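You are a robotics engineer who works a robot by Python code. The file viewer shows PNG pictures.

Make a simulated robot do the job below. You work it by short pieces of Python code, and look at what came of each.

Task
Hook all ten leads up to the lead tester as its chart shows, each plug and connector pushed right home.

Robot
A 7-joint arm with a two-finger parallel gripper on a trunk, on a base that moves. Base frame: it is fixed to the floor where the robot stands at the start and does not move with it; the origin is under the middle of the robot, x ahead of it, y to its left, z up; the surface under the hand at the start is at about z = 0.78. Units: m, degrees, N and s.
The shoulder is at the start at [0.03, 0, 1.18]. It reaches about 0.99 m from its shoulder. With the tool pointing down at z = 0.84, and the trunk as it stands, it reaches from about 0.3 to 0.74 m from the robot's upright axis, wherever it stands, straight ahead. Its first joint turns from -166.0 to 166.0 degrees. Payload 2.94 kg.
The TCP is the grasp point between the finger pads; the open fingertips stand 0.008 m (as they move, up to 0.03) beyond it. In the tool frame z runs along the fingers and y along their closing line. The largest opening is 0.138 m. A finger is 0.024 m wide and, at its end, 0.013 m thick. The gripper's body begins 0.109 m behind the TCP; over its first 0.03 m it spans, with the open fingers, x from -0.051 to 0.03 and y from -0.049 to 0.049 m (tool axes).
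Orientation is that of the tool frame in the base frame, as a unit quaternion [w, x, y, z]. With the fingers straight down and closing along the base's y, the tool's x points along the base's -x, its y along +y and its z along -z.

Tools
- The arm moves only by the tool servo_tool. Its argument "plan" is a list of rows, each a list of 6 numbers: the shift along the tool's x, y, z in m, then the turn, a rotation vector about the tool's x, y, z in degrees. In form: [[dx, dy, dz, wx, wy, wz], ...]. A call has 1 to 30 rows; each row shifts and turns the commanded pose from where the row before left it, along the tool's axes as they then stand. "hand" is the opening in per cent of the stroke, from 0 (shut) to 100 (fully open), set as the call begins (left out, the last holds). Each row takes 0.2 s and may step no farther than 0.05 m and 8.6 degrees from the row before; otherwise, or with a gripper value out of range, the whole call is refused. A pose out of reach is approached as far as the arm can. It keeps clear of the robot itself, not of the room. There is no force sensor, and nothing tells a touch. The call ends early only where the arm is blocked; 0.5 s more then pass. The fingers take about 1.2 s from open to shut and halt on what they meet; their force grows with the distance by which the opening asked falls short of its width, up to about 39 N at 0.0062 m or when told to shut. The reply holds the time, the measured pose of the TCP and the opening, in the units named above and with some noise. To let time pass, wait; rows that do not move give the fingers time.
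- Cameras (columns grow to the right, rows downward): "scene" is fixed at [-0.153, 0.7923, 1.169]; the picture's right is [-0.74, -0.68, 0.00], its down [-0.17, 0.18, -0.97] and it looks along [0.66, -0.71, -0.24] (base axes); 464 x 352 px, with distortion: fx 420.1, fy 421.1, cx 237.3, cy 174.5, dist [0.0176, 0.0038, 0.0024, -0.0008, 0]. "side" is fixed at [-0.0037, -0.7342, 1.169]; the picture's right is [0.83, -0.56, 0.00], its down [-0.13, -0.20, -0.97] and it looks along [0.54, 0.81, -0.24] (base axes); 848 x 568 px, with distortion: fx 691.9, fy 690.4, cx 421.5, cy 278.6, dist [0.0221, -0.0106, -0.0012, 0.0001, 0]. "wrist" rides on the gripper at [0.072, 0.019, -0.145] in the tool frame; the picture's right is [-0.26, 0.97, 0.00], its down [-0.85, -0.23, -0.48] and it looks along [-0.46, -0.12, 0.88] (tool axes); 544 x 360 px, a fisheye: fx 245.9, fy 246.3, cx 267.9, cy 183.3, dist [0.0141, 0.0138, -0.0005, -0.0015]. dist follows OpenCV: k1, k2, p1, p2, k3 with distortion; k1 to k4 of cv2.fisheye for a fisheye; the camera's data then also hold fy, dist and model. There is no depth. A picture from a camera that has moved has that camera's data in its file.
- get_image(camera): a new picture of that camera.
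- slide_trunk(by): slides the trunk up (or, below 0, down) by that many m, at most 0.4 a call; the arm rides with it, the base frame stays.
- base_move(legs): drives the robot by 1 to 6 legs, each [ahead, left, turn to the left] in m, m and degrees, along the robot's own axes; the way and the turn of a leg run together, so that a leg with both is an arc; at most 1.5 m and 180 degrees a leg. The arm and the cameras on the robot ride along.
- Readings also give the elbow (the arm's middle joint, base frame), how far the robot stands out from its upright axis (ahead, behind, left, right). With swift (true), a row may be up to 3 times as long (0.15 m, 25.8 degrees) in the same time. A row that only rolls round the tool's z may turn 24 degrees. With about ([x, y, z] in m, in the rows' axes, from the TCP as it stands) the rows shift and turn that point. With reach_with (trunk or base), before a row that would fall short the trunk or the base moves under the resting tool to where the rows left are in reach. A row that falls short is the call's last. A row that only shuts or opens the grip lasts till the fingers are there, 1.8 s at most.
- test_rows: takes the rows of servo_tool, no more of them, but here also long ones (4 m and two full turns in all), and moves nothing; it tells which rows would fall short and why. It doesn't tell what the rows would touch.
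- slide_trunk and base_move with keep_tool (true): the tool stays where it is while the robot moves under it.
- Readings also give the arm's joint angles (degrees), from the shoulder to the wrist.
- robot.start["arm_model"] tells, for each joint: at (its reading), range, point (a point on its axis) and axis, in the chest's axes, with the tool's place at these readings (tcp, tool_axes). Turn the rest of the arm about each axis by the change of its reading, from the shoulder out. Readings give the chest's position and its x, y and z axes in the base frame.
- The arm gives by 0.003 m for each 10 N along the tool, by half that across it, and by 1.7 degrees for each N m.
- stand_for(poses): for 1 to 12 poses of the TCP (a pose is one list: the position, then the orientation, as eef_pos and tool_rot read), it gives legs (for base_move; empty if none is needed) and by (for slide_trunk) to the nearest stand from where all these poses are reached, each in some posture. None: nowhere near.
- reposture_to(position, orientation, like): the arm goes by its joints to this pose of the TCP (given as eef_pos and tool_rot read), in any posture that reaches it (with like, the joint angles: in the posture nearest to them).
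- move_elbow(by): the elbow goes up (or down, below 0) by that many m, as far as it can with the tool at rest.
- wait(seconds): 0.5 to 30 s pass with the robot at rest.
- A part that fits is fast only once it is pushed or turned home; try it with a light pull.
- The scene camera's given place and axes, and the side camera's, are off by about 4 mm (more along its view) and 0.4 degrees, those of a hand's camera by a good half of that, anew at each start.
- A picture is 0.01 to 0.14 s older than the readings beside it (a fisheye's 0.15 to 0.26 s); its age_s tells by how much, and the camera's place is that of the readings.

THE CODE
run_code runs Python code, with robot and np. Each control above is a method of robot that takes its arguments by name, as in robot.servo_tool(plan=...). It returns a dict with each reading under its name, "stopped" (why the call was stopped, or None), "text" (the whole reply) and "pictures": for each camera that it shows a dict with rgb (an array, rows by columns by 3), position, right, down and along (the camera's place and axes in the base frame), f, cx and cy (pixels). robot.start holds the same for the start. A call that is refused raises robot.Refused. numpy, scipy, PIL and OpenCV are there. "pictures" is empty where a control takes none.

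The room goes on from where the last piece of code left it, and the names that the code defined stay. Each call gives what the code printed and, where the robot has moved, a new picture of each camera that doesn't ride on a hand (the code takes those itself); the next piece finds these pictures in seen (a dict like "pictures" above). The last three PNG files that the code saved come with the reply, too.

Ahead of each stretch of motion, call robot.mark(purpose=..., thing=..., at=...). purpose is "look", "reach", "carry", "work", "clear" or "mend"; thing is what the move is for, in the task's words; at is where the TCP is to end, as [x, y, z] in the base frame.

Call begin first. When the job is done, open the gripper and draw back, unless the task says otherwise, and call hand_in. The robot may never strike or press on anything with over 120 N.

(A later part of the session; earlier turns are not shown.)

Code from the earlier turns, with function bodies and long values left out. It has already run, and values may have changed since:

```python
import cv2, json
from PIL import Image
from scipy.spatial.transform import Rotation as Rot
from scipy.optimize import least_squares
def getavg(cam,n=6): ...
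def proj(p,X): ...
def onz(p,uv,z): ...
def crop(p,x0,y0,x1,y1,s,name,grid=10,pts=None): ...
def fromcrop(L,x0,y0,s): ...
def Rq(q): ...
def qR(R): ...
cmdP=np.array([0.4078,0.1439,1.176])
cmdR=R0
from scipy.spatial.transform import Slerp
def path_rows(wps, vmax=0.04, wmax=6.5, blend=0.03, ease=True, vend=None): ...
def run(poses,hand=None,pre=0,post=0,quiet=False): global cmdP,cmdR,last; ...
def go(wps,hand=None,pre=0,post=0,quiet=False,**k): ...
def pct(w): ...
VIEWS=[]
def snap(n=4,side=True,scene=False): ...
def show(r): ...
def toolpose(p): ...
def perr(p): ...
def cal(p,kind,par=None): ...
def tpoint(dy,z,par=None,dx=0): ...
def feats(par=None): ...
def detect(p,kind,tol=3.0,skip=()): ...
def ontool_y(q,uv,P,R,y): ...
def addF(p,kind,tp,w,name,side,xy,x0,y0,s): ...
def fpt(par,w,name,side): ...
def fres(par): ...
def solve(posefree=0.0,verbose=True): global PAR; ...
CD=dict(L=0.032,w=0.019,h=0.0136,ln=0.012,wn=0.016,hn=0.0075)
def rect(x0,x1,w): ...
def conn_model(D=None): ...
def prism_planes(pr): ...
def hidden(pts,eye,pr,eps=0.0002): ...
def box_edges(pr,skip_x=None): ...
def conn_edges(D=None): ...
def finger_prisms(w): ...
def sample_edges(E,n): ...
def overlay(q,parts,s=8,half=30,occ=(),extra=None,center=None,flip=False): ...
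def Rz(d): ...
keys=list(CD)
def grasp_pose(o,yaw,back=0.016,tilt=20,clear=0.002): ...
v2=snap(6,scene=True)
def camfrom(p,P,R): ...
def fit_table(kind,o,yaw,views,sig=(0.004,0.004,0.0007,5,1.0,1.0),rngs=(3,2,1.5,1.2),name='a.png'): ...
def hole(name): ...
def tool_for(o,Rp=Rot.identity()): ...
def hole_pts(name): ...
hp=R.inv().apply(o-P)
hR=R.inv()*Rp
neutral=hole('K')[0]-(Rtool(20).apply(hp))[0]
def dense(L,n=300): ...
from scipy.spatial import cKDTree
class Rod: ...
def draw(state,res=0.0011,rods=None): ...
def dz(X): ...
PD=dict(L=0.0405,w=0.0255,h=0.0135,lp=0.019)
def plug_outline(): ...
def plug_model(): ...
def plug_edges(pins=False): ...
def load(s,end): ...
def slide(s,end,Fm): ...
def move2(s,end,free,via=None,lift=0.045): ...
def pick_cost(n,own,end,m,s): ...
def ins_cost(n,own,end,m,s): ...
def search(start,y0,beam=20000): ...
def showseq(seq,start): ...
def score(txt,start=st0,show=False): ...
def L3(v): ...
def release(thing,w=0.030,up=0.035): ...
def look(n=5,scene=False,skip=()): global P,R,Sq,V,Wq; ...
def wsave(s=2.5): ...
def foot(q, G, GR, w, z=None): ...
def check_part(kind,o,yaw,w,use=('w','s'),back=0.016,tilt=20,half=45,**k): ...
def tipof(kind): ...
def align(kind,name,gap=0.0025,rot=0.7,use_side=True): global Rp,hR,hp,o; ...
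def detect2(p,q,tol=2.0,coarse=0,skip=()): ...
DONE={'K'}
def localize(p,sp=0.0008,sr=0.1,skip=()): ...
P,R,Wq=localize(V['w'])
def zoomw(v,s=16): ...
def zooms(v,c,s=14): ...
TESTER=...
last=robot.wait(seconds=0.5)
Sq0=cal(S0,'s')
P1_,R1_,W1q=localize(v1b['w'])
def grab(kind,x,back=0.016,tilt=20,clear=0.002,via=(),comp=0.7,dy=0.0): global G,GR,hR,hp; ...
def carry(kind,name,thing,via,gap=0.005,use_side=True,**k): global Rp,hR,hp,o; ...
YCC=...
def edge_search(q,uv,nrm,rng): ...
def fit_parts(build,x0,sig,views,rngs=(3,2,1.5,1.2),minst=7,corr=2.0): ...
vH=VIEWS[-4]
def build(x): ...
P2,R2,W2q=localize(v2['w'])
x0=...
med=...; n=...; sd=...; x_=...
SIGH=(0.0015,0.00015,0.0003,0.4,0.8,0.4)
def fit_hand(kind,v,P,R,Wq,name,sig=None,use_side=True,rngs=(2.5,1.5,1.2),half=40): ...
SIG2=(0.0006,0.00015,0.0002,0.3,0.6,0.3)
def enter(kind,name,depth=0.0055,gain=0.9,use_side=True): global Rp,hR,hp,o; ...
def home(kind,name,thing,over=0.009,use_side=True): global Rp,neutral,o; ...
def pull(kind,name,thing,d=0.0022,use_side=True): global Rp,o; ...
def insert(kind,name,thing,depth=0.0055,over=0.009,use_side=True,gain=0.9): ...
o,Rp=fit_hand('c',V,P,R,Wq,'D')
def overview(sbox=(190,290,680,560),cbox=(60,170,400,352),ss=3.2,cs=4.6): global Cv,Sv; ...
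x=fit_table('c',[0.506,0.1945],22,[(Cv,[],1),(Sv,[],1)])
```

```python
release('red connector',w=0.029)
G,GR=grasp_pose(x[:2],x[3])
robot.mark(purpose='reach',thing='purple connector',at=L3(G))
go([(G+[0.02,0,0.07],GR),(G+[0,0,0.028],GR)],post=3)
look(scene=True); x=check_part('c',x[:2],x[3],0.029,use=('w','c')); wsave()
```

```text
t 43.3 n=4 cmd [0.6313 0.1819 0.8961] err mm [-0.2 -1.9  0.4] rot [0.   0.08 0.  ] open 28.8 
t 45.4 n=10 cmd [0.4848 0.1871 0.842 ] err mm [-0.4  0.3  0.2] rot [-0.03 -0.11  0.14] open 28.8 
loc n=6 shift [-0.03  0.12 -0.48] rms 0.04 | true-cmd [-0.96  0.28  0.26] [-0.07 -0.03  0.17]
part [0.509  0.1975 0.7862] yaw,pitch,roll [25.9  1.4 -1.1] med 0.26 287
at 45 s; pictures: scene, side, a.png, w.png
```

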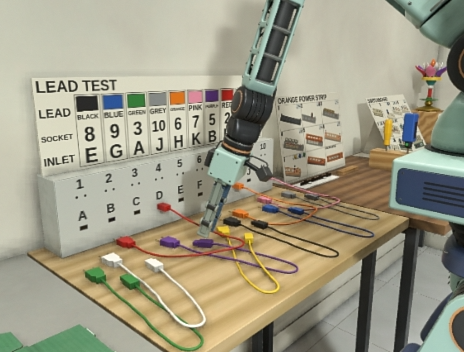

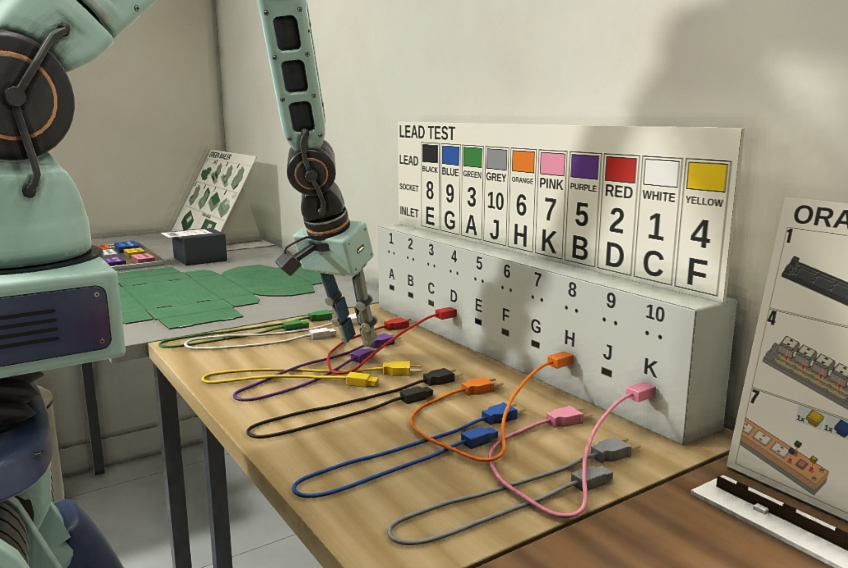

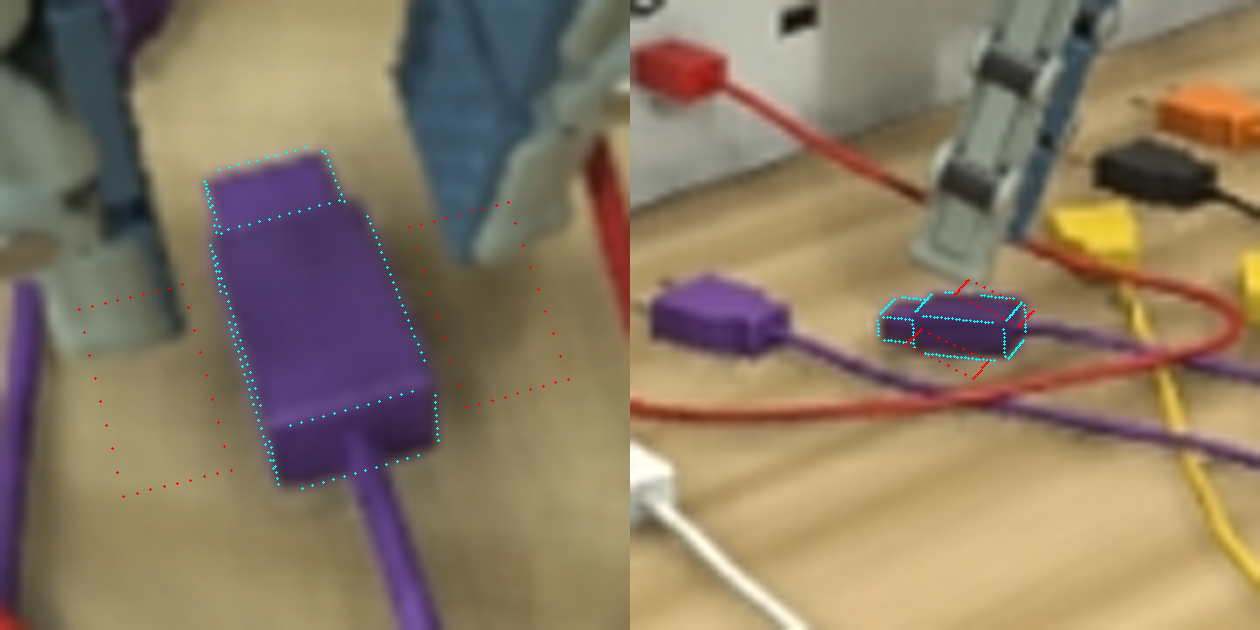

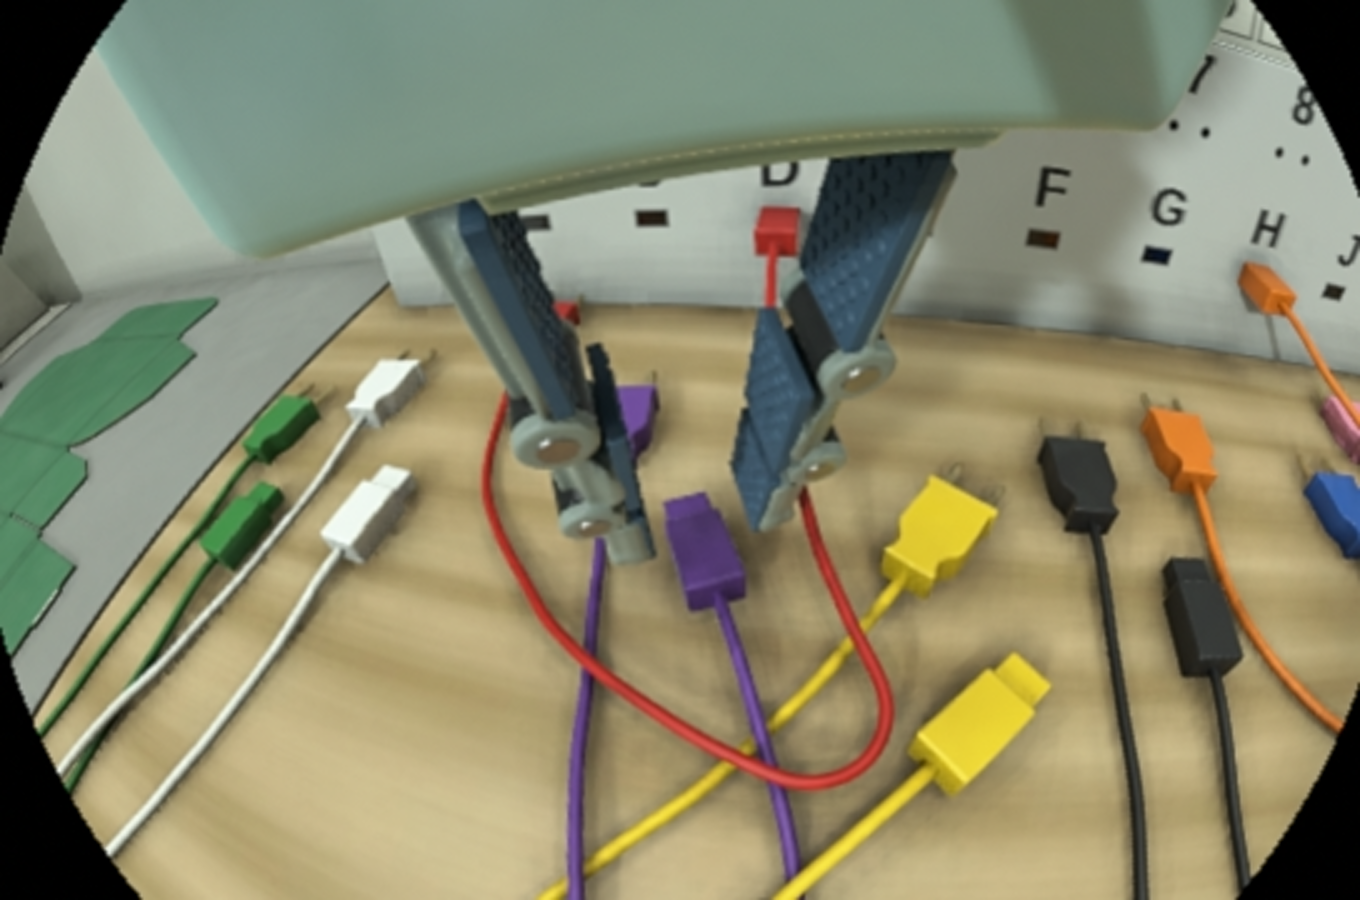

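```python
grab('c',x)
carry('c','B','purple connector to inlet B',lambda Tp,TR:[(cmdP+[0.012,0.008,0.042],cmdR),(np.array([0.56,0.285,Tp[2]]),TR)],vmax=0.033)
```

```text
t 46.6 n=4 cmd [0.4861 0.1859 0.8138] err mm [ 0.  -0.9  1.1] rot [-0.09  0.01 -0.09] open 28.8 
t 47.4 n=1 cmd [0.4861 0.1859 0.8138] err mm [ 0. -1.  1.] rot [-0.09  0.01 -0.09] open 20.0 
loc n=3 shift [-0.78 -0.34 -0.64] rms 0.05 | true-cmd [ 0.38 -0.76 -0.01] [-0.11 -0.05 -0.12]
hp [-0.0146  0.      0.0347]
t 50.3 n=14 cmd [0.6268 0.3168 0.8618] err mm [-0.4 -0.1  0.2] rot [0.19 0.19 0.27] open 20.0 
loc n=16 shift [ 0.31 -0.41 -0.14] rms 0.06 | true-cmd [-0.52 -0.73 -0.95] [0.06 0.15 0.22]
  inhand change [ 0.38 -0.02  0.01] [-0.02  0.33  0.01] med 0.53 115 | tip-hole [-5.21 -0.58 -1.2 ] ypr [0.2  0.48 0.07] | rigid [-5.59 -0.55 -1.04]
at 50 s; pictures: scene, side, a.png, w.png
```

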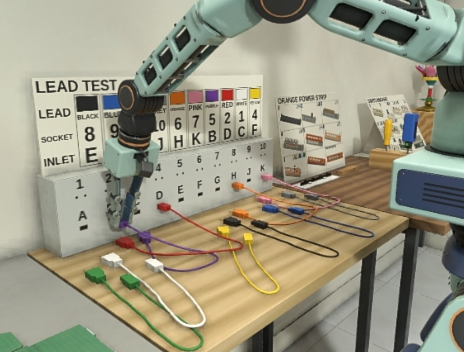

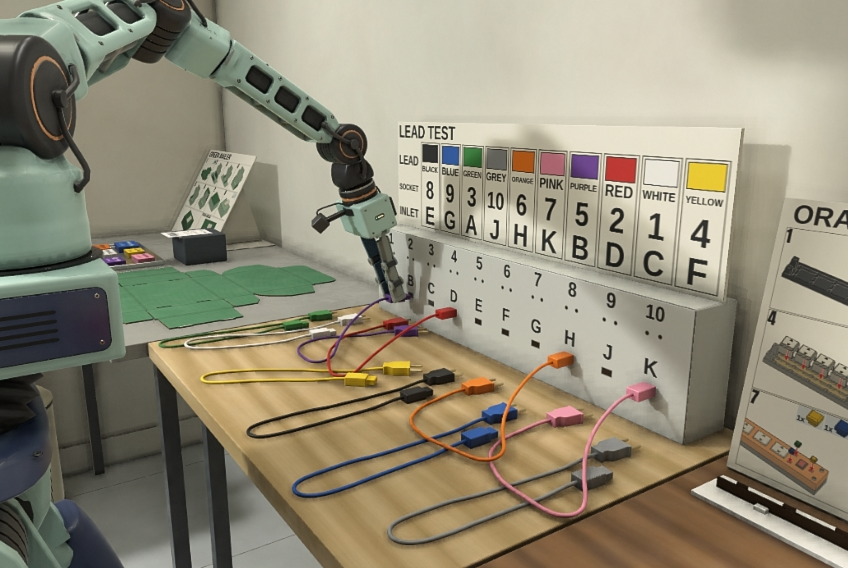

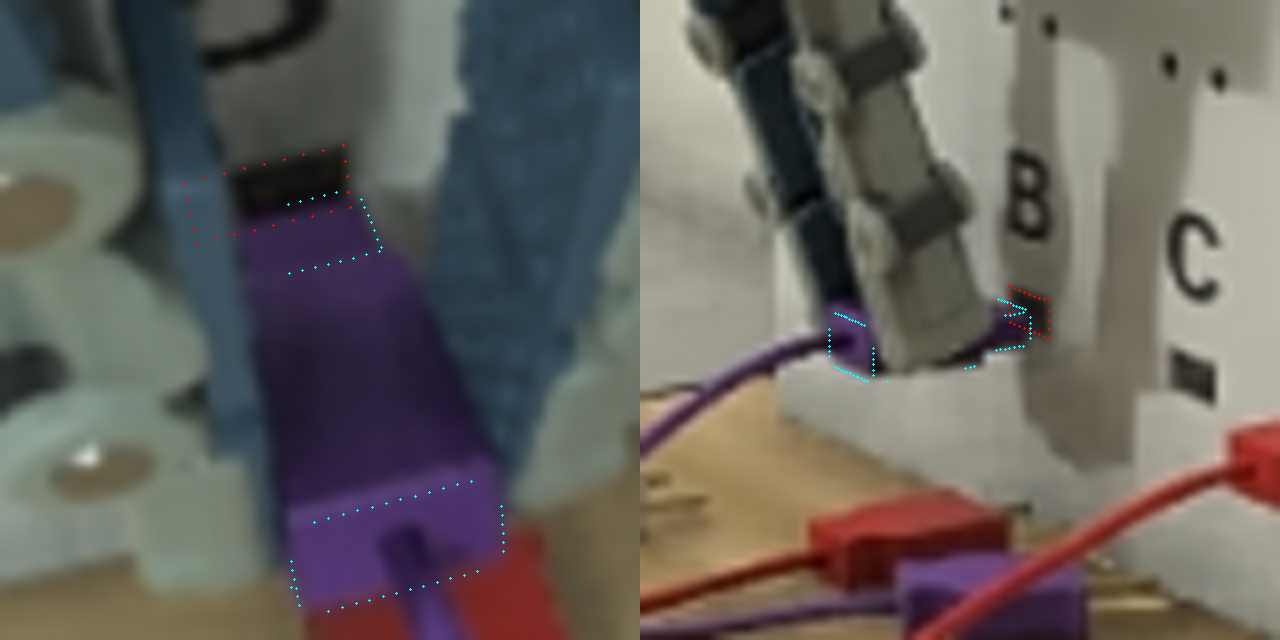

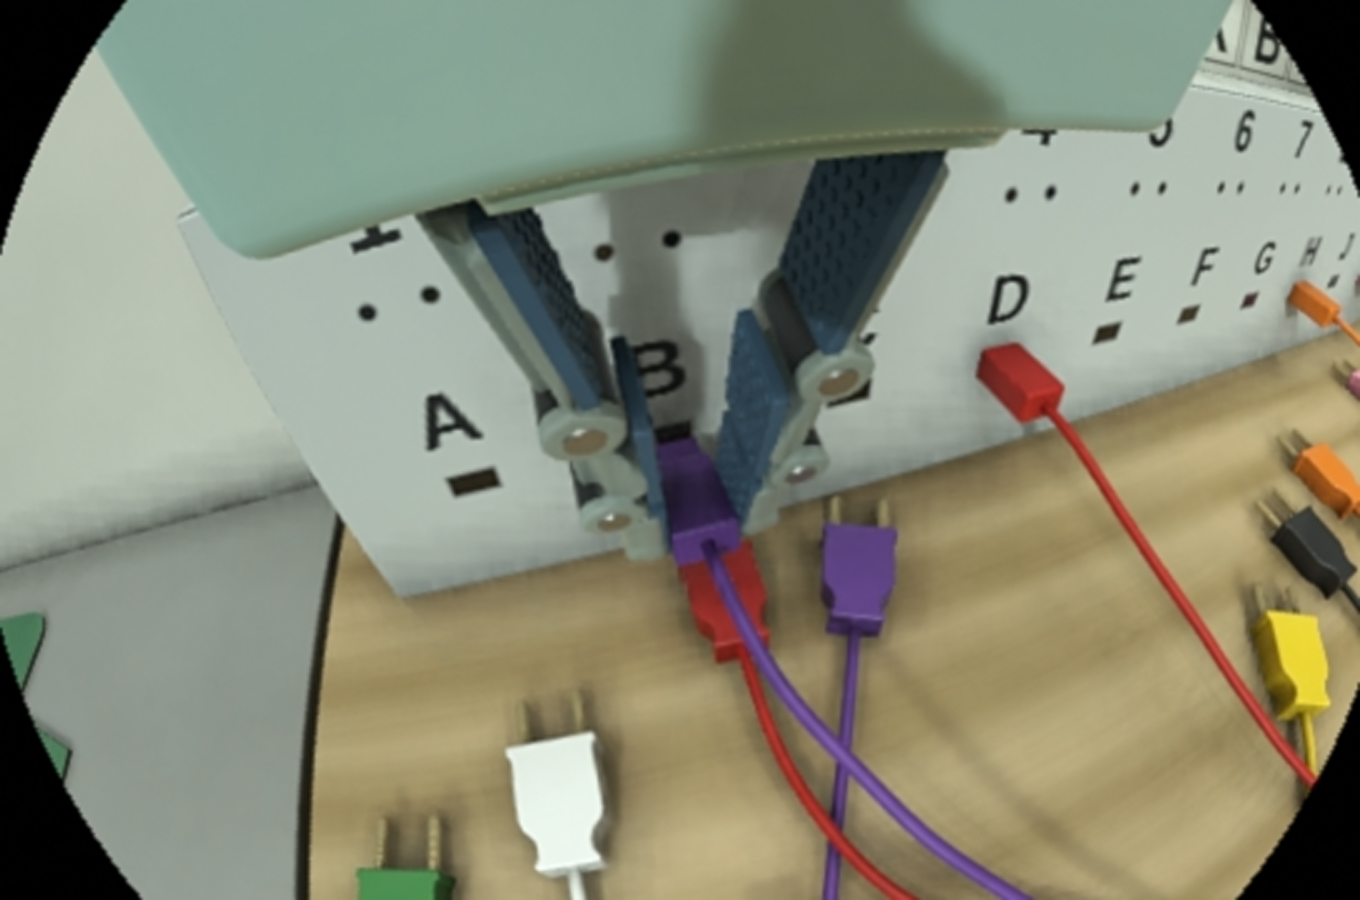

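```python
o,Rp=fit_hand('c',V,P,R,Wq,'B',sig=(0.002,0.0002,0.0008,0.5,5,0.5),rngs=(4,3,2,1.5,1.2))
Cv=cal(getavg('scene',8),'c')
crop(Cv,95,195,175,260,14,'b.png',10)
```

```text
inhand change [ 0.54 -0.05  0.57] [-0.17  4.61 -0.01] med 0.26 111 | tip-hole [-5.15 -0.69 -2.79] ypr [0.05 4.76 0.04] | rigid [-5.59 -0.55 -1.04]
at 50 s; pictures: a.png, b.png
```

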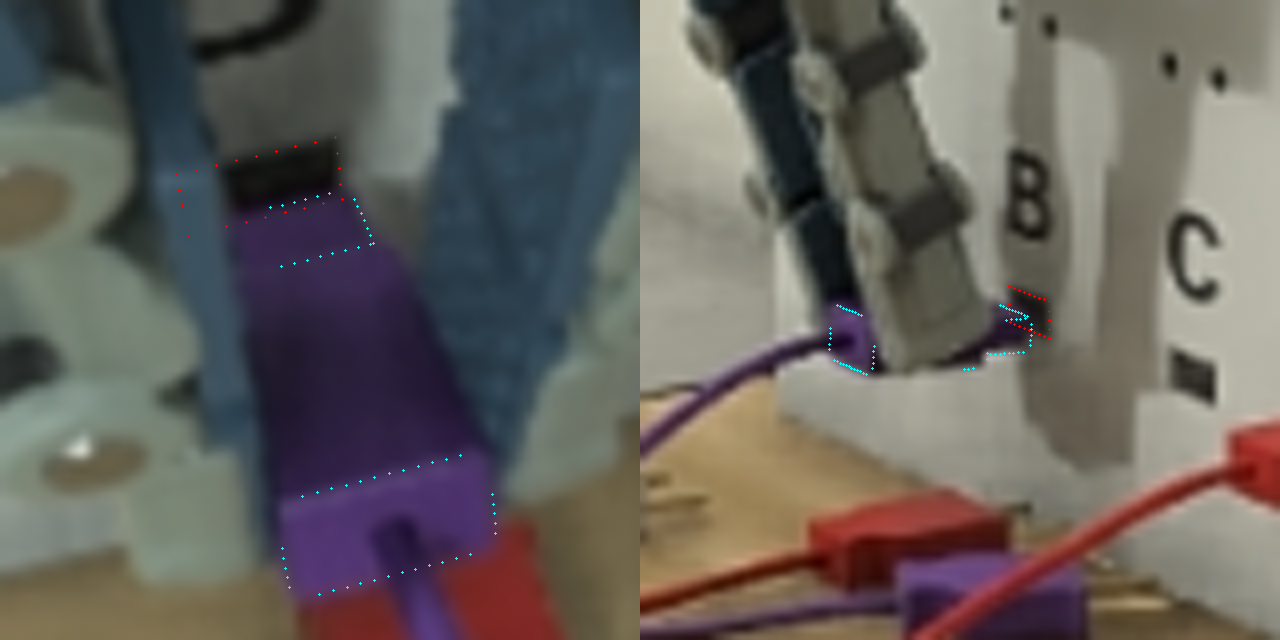

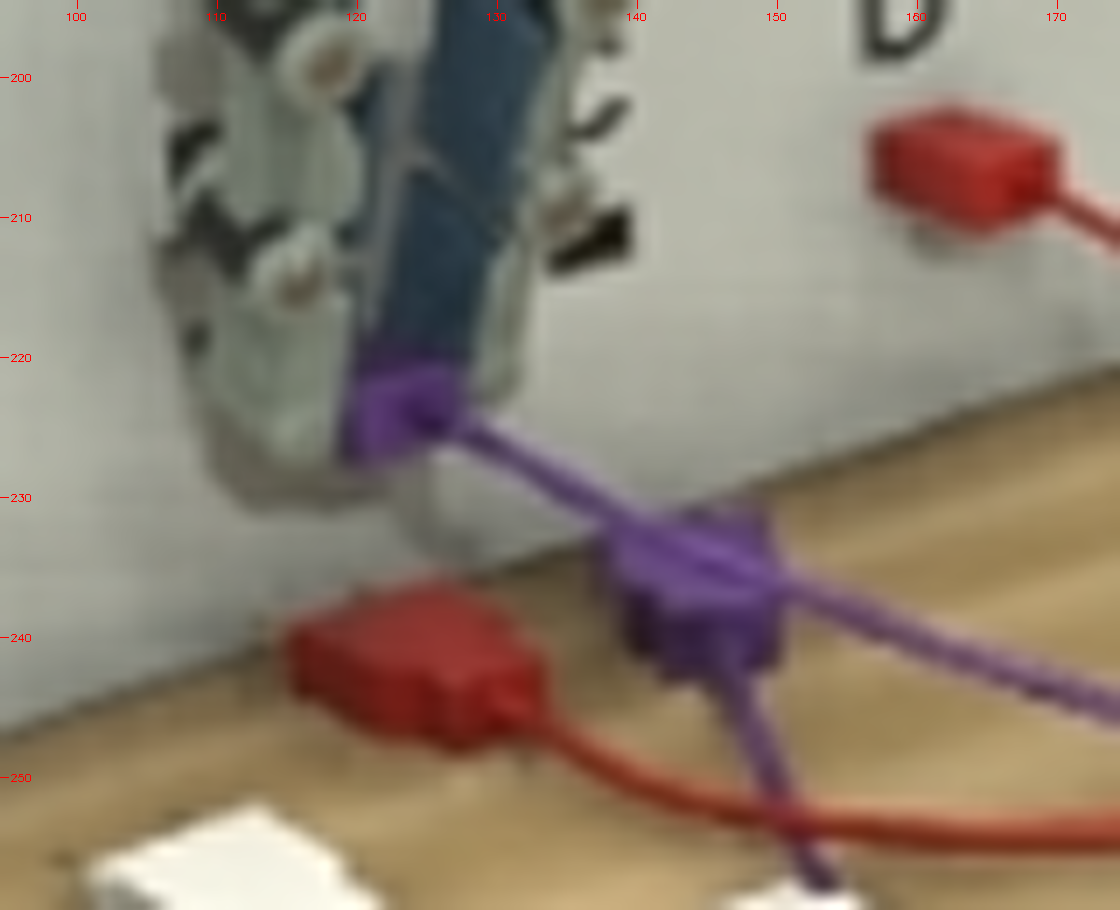

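```python
def fit_hand(kind,v,P,R,Wq,name,sig=None,use_side=0.6,rngs=(2.5,1.5,1.2),half=40,scene=None):
    sig=SIGH if sig is None else sig
    E,M=(conn_edges(),conn_model()) if kind=='c' else (plug_edges(),plug_model())
    occ=[(P,R,finger_prisms(last['opening'])),TESTER]
    o0=P+R.apply(hp); R0_=R*hR; c=np.array([0.008,0,0])
    def build(x):
        Rr=R0_*Rot.from_euler('ZYX',x[3:6],degrees=True)
        return [(o0+x[:3]-Rr.apply(-c)+R0_.apply(-c),Rr,E,M)]
    ws=0.6 if use_side is True else use_side
    views=[(Wq,occ,1)]+([(cal(v['s'],'s'),occ,ws)] if ws else [])+([(scene,occ,ws)] if scene else [])
    x,sd,med,n=fit_parts(build,np.zeros(6),sig,views,rngs)
    o,Rp=build(x)[0][:2]
    ln=CD['ln'] if kind=='c' else PD['lp']
    tip=o+Rp.apply([ln,0,0])
    print('  inhand change',np.round(x[:3]*1000,2),np.round(x[3:],2),'med %.2f'%med,n,'| tip-hole',np.round((tip-hole(name))*1000,2),'ypr',np.round(Rp.as_euler('ZYX',degrees=True),2),'| rigid',np.round((o0+R0_.apply([ln,0,0])-hole(name))*1000,2))
    ex=hole_pts(name)
    if kind=='p': ex=np.vstack([ex]+[o+Rp.apply([[ln*t,s*0.0095,0] for t in (0.5,0.75,1)]) for s in (1,-1)])
    ims=[overlay(Wq,build(x),8,half,occ,ex,flip=True,center=o),overlay(cal(v['s'],'s'),build(x),13,half*8//13+1,occ,ex,center=o-[0.008,0,0])[:half*16]]
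    if scene: ims.append(overlay(scene,build(x),16,half//2,occ,ex,center=o))
    Image.fromarray(np.hstack(ims)).save('a.png')
    return o,Rp
o,Rp=fit_hand('c',V,P,R,Wq,'B',sig=(0.002,0.0002,0.001,0.5,5,0.5),rngs=(4,3,2,1.5,1.2),use_side=1.0,scene=Cv)
def align(kind,name,gap=0.003,rot=0.85,use_side=True,scene=False,sig=None):
    global o,Rp,hp,hR
    hp=R.inv().apply(o-P); hR=R.inv()*Rp
    tip=tipof(kind); dR=Rot.from_rotvec(-Rp.as_rotvec()*rot)
    d=hole(name)-[gap,0,0.0002]-tip
    newP=cmdP+d+(dR.apply(P-tip)-(P-tip)); newR=dR*cmdR
    run([((cmdP+newP)/2,Slerp([0,1],Rot.concatenate([cmdR,newR]))(0.5)),(newP,newR)],post=4)
    look(6,scene=scene); o,Rp=fit_hand(kind,V,P,R,Wq,name,use_side=use_side,scene=cal(V['c'],'c') if scene else None,sig=sig)
align('c','B',scene=True,use_side=1.0,sig=(0.001,0.0002,0.0006,0.4,1.5,0.4))
```

```text
inhand change [ 0.11 -0.02  0.35] [-0.11  4.64  0.01] med 0.22 143 | tip-hole [-5.56 -0.61 -2.37] ypr [0.11 4.78 0.06] | rigid [-5.59 -0.55 -1.04]
t 51.6 n=6 cmd [0.6274 0.3175 0.8611] err mm [-0.3 -0.4  1.2] rot [ 0.1   0.17 -0.13] open 20.0 
loc n=16 shift [-0.57 -0.56  0.38] rms 0.05 | true-cmd [-0.85 -0.89  0.6 ] [-0.    0.22 -0.18]
  inhand change [-0.12  0.   -0.02] [-0.07  0.34  0.  ] med 0.26 136 | tip-hole [-3.49 -0.49  1.15] ypr [-0.46  1.13 -0.04] | rigid [-3.36 -0.47  1.29]
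at 52 s; pictures: scene, side, a.png
```

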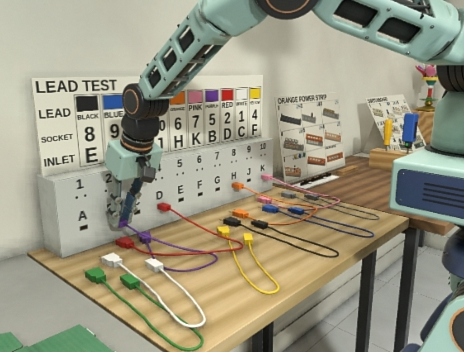

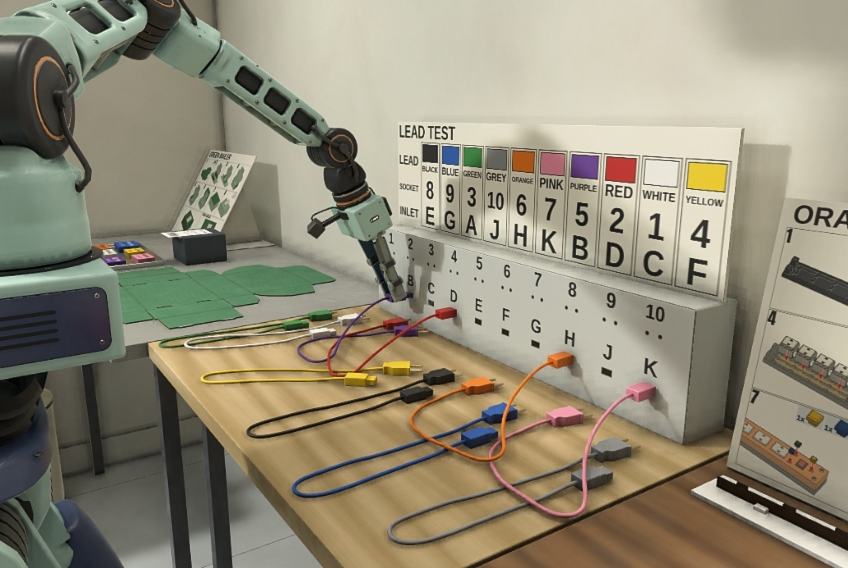

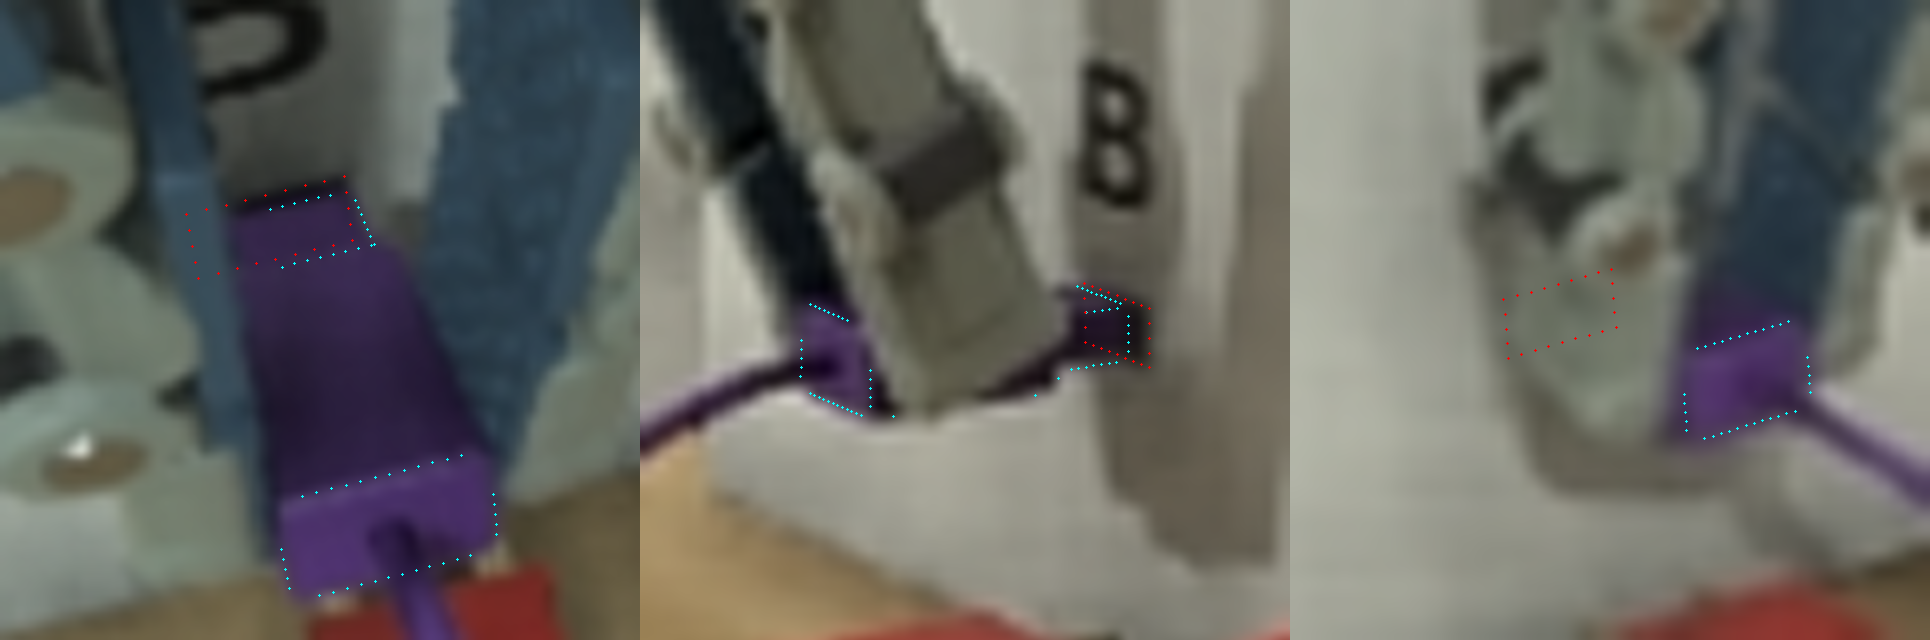

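```python
insert('c','B','purple connector')
```

```text
t 53.1 n=7 cmd [0.6364 0.3179 0.8599] err mm [-1.4 -0.1  1.2] rot [-0.1   0.53 -0.29] open 20.0 
loc n=15 shift [-1.19 -0.57 -0.26] rms 0.15 | true-cmd [-2.72 -0.63  0.26] [-0.07  0.5  -0.19]
  inhand change [0.03 0.01 0.02] [-0.07  0.02  0.  ] med 0.25 78 | tip-hole [ 3.54  0.16 -0.58] ypr [-0.54  1.43 -0.11] | rigid [ 3.5   0.17 -0.6 ]
t 54.6 n=7 cmd [0.6518 0.3179 0.8599] err mm [-7.4 -0.8  0.6] rot [-0.02  1.22 -0.15] open 20.0 
loc n=14 shift [-0.67  0.53 -0.35] rms 0.07 | true-cmd [-8.7  -0.61  0.7 ] [-0.22  1.2  -0.14]
  inhand change [-0.02  0.02  0.  ] [-0.02  0.09  0.  ] med 0.20 63 | tip-hole [12.52  0.16 -0.68] ypr [-0.45  2.2  -0.26] | rigid [12.54  0.16 -0.65]
pressed: gap 0.27
t 55.9 n=6 cmd [0.6409 0.3179 0.8599] err mm [ 2.8 -0.5 -0. ] rot [ 0.07 -0.06 -0.02] open 20.0 
loc n=15 shift [-0.65 -0.25 -0.71] rms 0.10 | true-cmd [ 1.53 -0.77 -0.05] [-0.12 -0.1  -0.01]
  inhand change [-0.05  0.02 -0.  ] [-0.03  0.08  0.  ] med 0.21 63 | tip-hole [12.42  0.15 -0.52] ypr [-0.32  0.89 -0.15] | rigid [12.47  0.14 -0.49]
pulled: gap 0.37 moved back 0.67
at 56 s; pictures: scene, side, a.png, w.png
```

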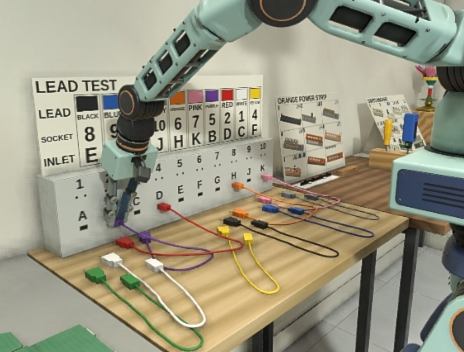

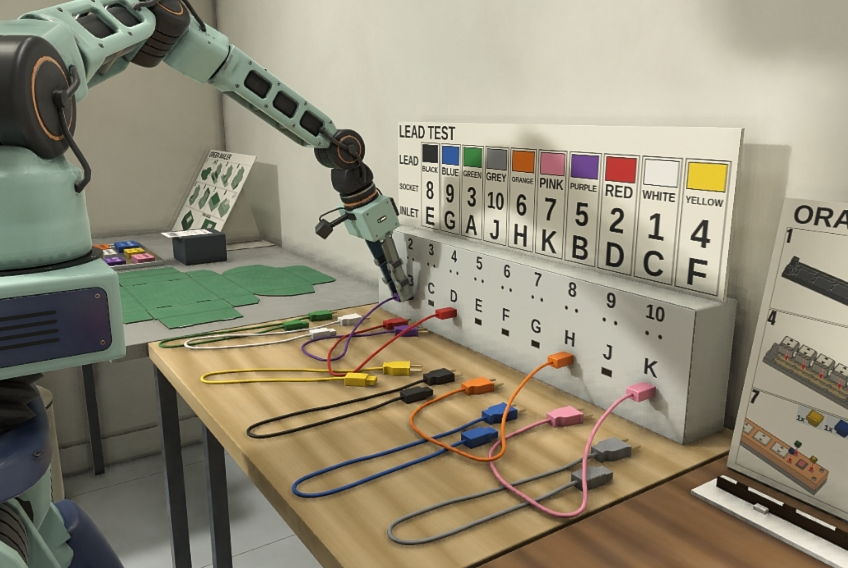

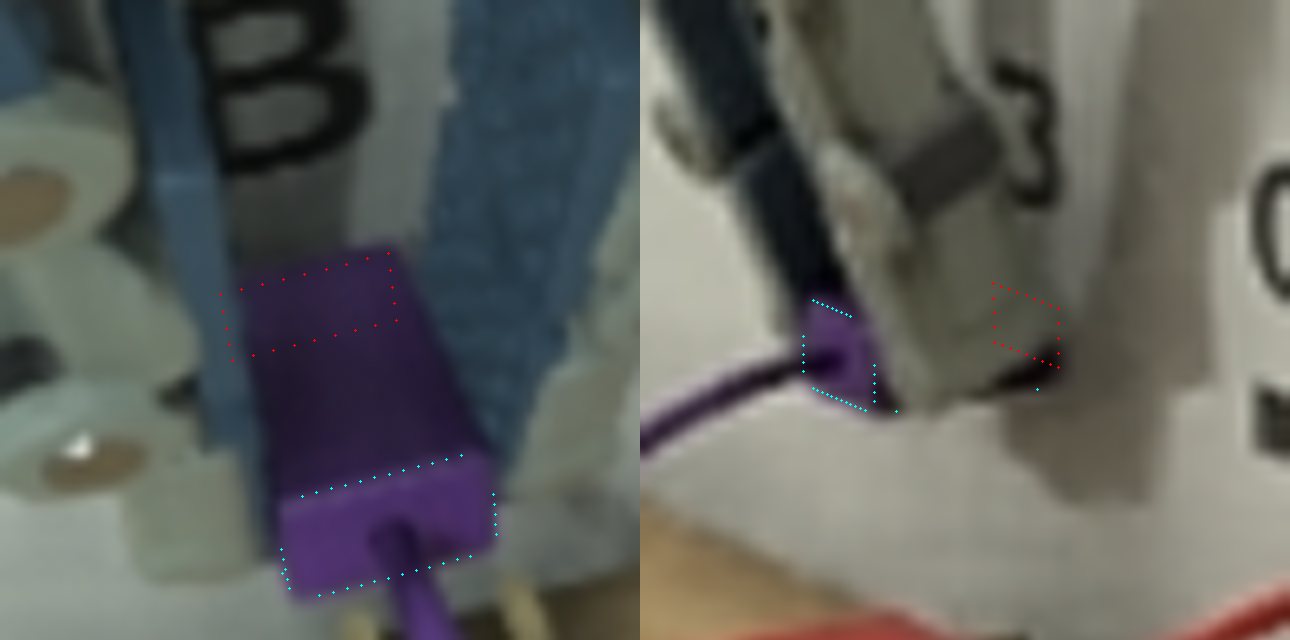

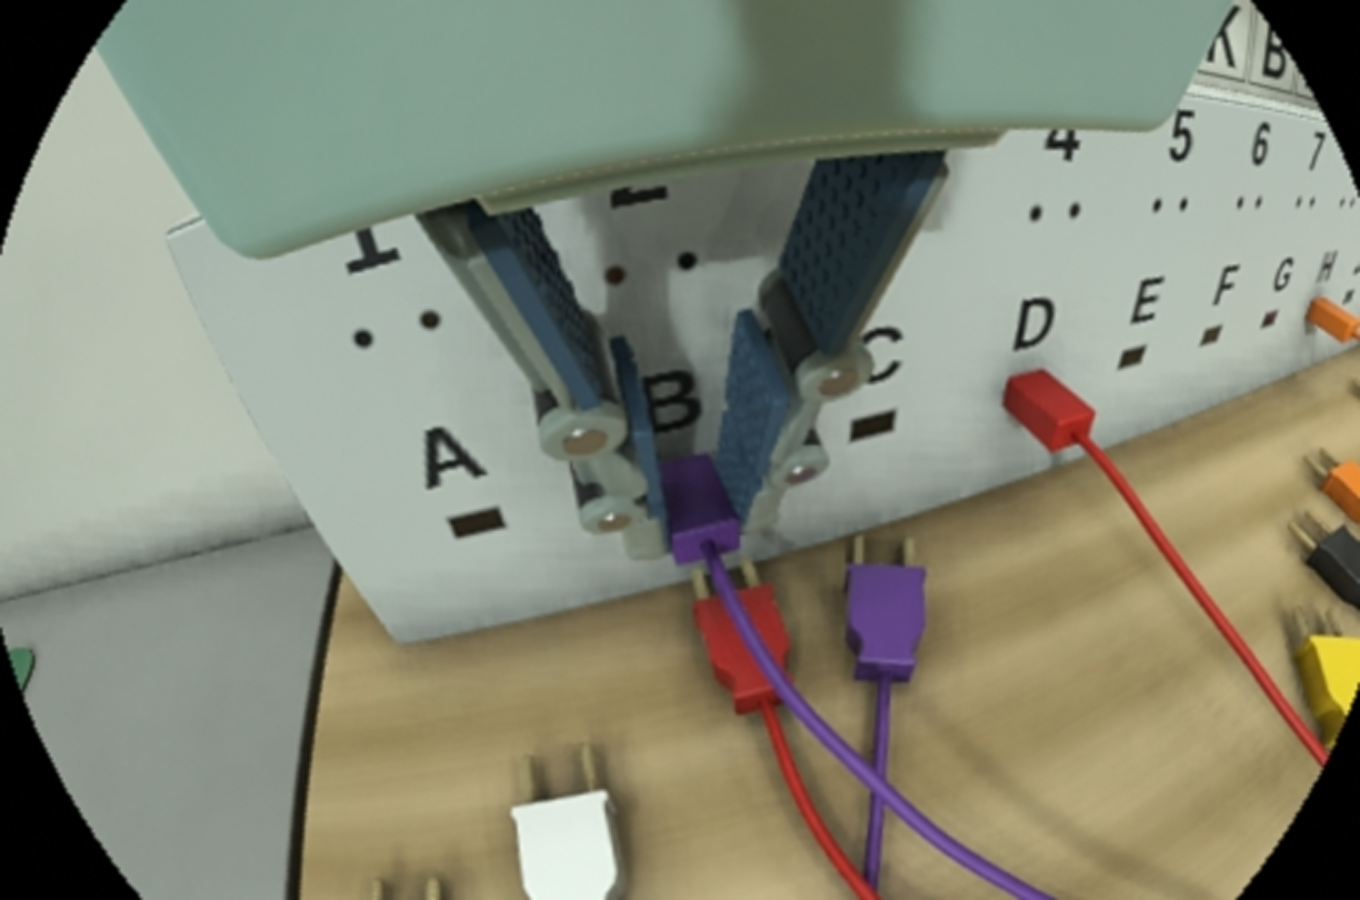

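```python
overview((280,280,460,390),(90,200,270,290),8.5,8.5)
xr=fit_table('p',[0.643,0.303],-3,[(Wq,[(P,R,finger_prisms(0.02))],1),(Cv,[],1)],sig=(0.006,0.006,0.0005,8,1,1),rngs=(5,3,2,1.5,1.2),name=None)
xp=fit_table('p',[0.64,0.243],-20,[(Wq,[(P,R,finger_prisms(0.02))],1),(Sv,[],1)],sig=(0.006,0.006,0.0005,8,1,1),rngs=(5,3,2,1.5,1.2),name=None)
def pb(x): return (x[:3],Rot.from_euler('ZYX',x[3:6],degrees=True),plug_edges(),plug_model())
Image.fromarray(overlay(Wq,[pb(xr),pb(xp)],9,55,flip=True,center=(xr[:3]+xp[:3])/2-[0.02,0,0])).save('a.png')
```

```text
part [0.6444 0.3097 0.7867] yaw,pitch,roll [ 2.3 -0.1 -0.1] med 0.50 184
part [0.6375 0.2467 0.7873] yaw,pitch,roll [-13.1   0.5  -0.3] med 0.67 130
at 56 s; pictures: b.png, c.png, a.png
```

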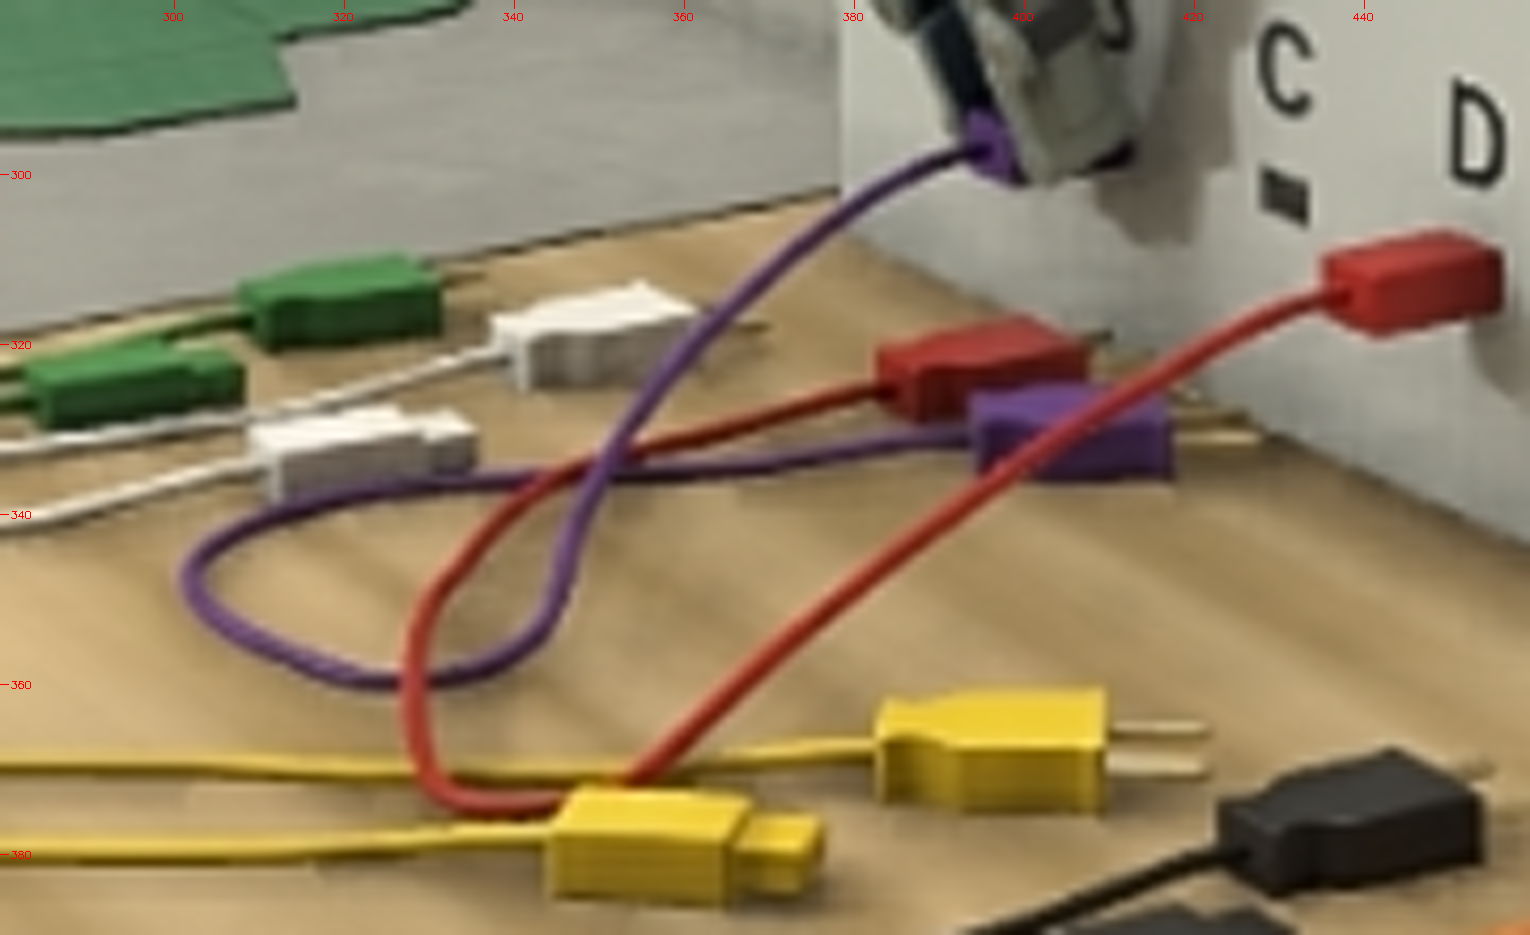

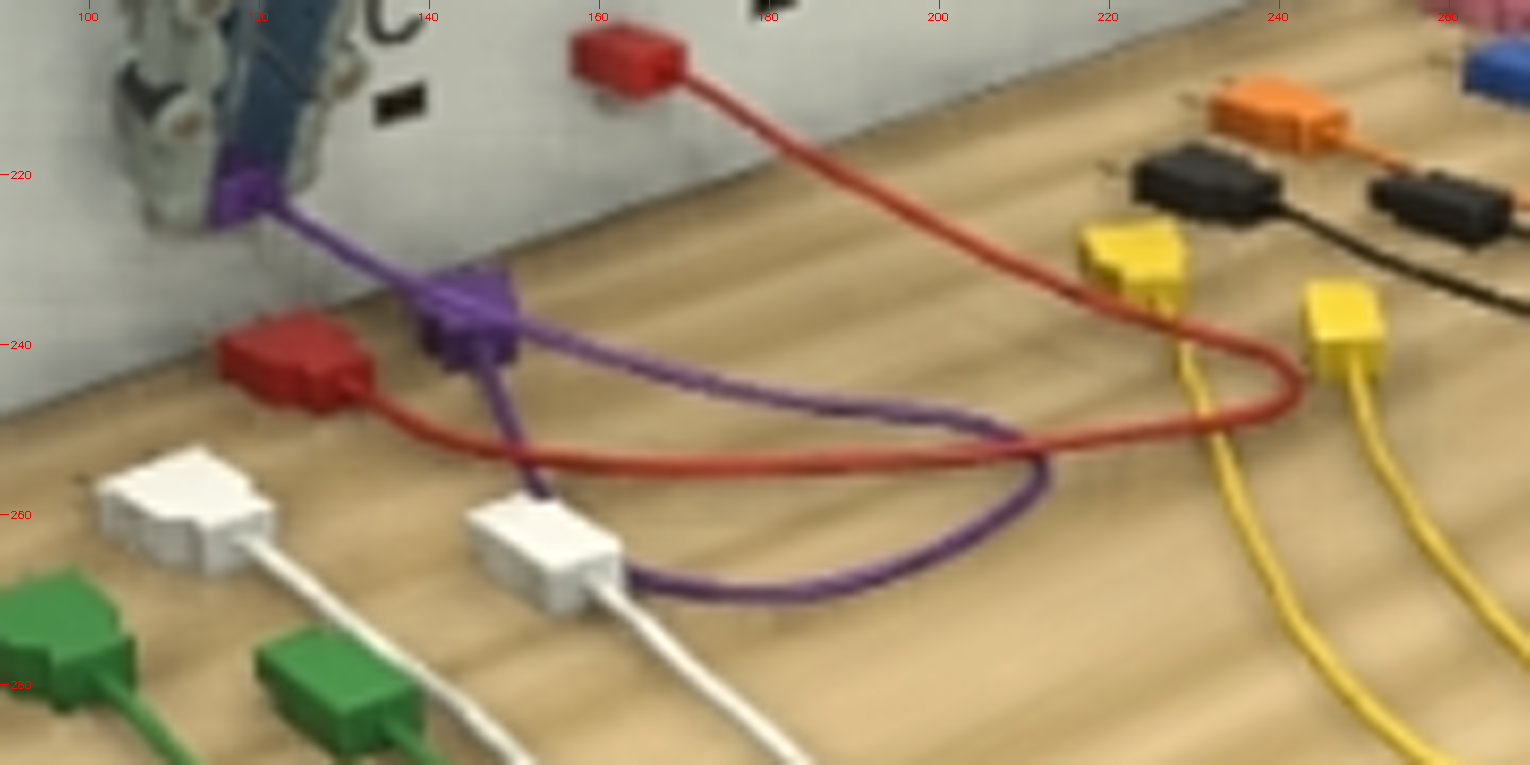

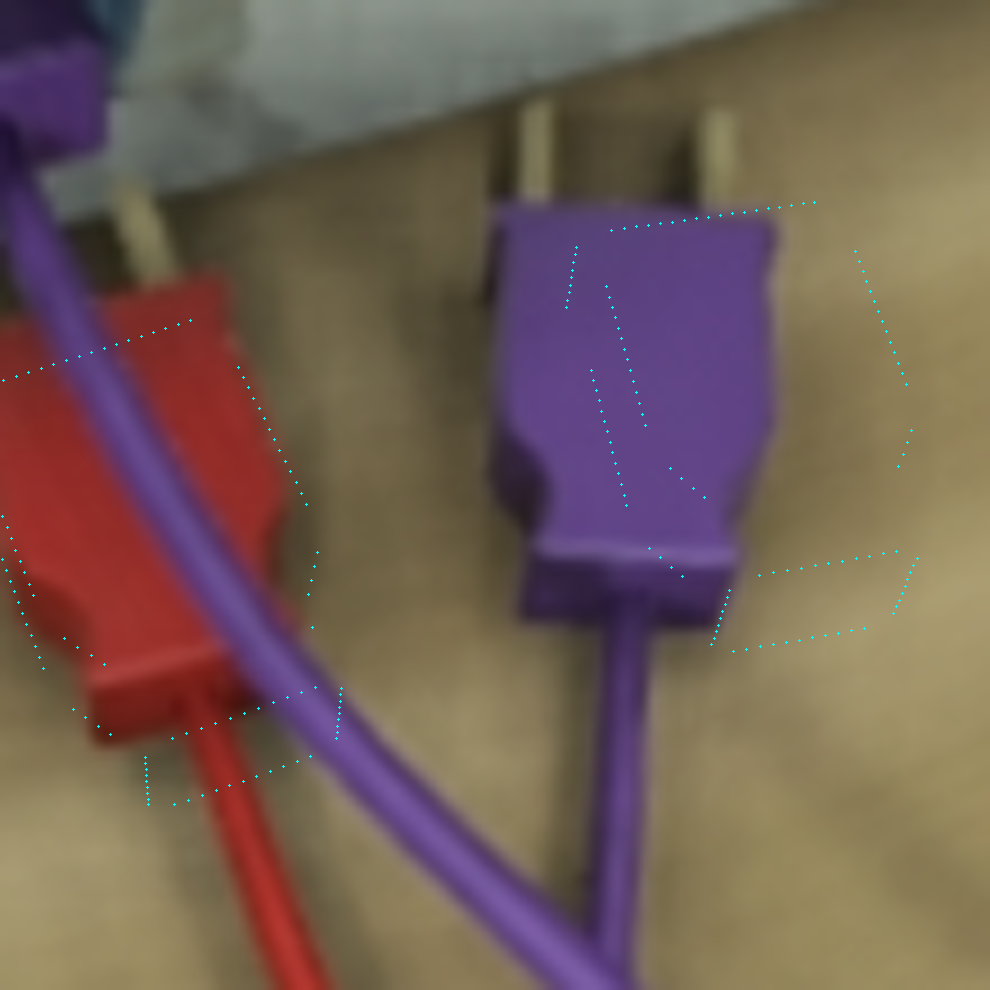

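```python
def wpx(L,s=2.5): 
    L=np.atleast_2d(np.array(L,float)); return np.stack([543-((L[:,0]+.5)/s-.5),359-((L[:,1]+.5)/s-.5)],1)
def init2(q,uv,z=0.7935):
    a,b=onz(q,uv,z); return a[:2],np.degrees(np.arctan2(a[1]-b[1],a[0]-b[0]))
occ=[(P,R,finger_prisms(0.02))]
o_,y_=init2(Wq,wpx([(733,594),(757,698)])); xr=fit_table('p',o_,y_,[(Wq,occ,1),(Cv,[],.7)],name=None)
o_,y_=init2(Wq,wpx([(886,566),(885,666)])); xp=fit_table('p',o_,y_,[(Wq,occ,1),(Sv,[],.7)],name=None)
Image.fromarray(overlay(Wq,[pb(xr),pb(xp)],9,55,flip=True,center=(xr[:3]+xp[:3])/2-[0.02,0,0])).save('a.png')
def tri_cord(qa,pa,qb,pb_,n=25,z0=None,z1=None,zr=(0.7815,0.91),sm=0.01):
    A=dense(pa,n); tr=cKDTree(dense(pb_,600)); zs=np.arange(zr[0],zr[1],0.0005)
    cost=np.array([tr.query(proj(qb,np.array([onz(qa,u,z)[0] for z in zs])))[0] for u in A])
    D=np.zeros_like(cost); bk=np.zeros(cost.shape,int); D[0]=cost[0]**2+(((zs-z0)*1000)**2 if z0 else 0)
    T=((zs[:,None]-zs[None])*1000)**2*sm
    for i in range(1,len(cost)):
        M=D[i-1][None]+T; bk[i]=M.argmin(1); D[i]=M.min(1)+cost[i]**2
    k=(D[-1]+(((zs-z1)*1000)**2 if z1 else 0)).argmin(); ks=[k]
    for i in range(len(cost)-1,0,-1): k=bk[i][k]; ks.append(k)
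    return np.array([onz(qa,u,zs[k])[0] for u,k in zip(A,ks[::-1])])
PC=tri_cord(Wq,wpx([(708,545),(735,612),(780,690),(830,752),(900,818),(970,862),(1040,897)]),Sv,fromcrop([(985,150),(900,180),(820,238),(740,305),(670,378),(610,460),(572,535),(550,615),(500,665)],280,280,8.5),n=12,z0=0.834)
print(PC)
```

```text
part [0.6508 0.3074 0.7864] yaw,pitch,roll [-4.9 -0.6 -0.1] med 0.21 230
part [0.6425 0.2532 0.7865] yaw,pitch,roll [-25.3  -0.5   1. ] med 0.23 237
[[0.6378 0.3169 0.834 ]
 [0.6229 0.3167 0.8325]
 [0.6108 0.3153 0.829 ]
 [0.5998 0.3129 0.825 ]
 [0.5894 0.3097 0.821 ]
 [0.579  0.3058 0.818 ]
 [0.5688 0.3014 0.815 ]
 [0.559  0.2962 0.812 ]
 [0.5495 0.29   0.809 ]
 [0.5402 0.2829 0.8065]
 [0.5308 0.2753 0.8045]
 [0.5212 0.267  0.8015]]
at 56 s; pictures: a.png
```

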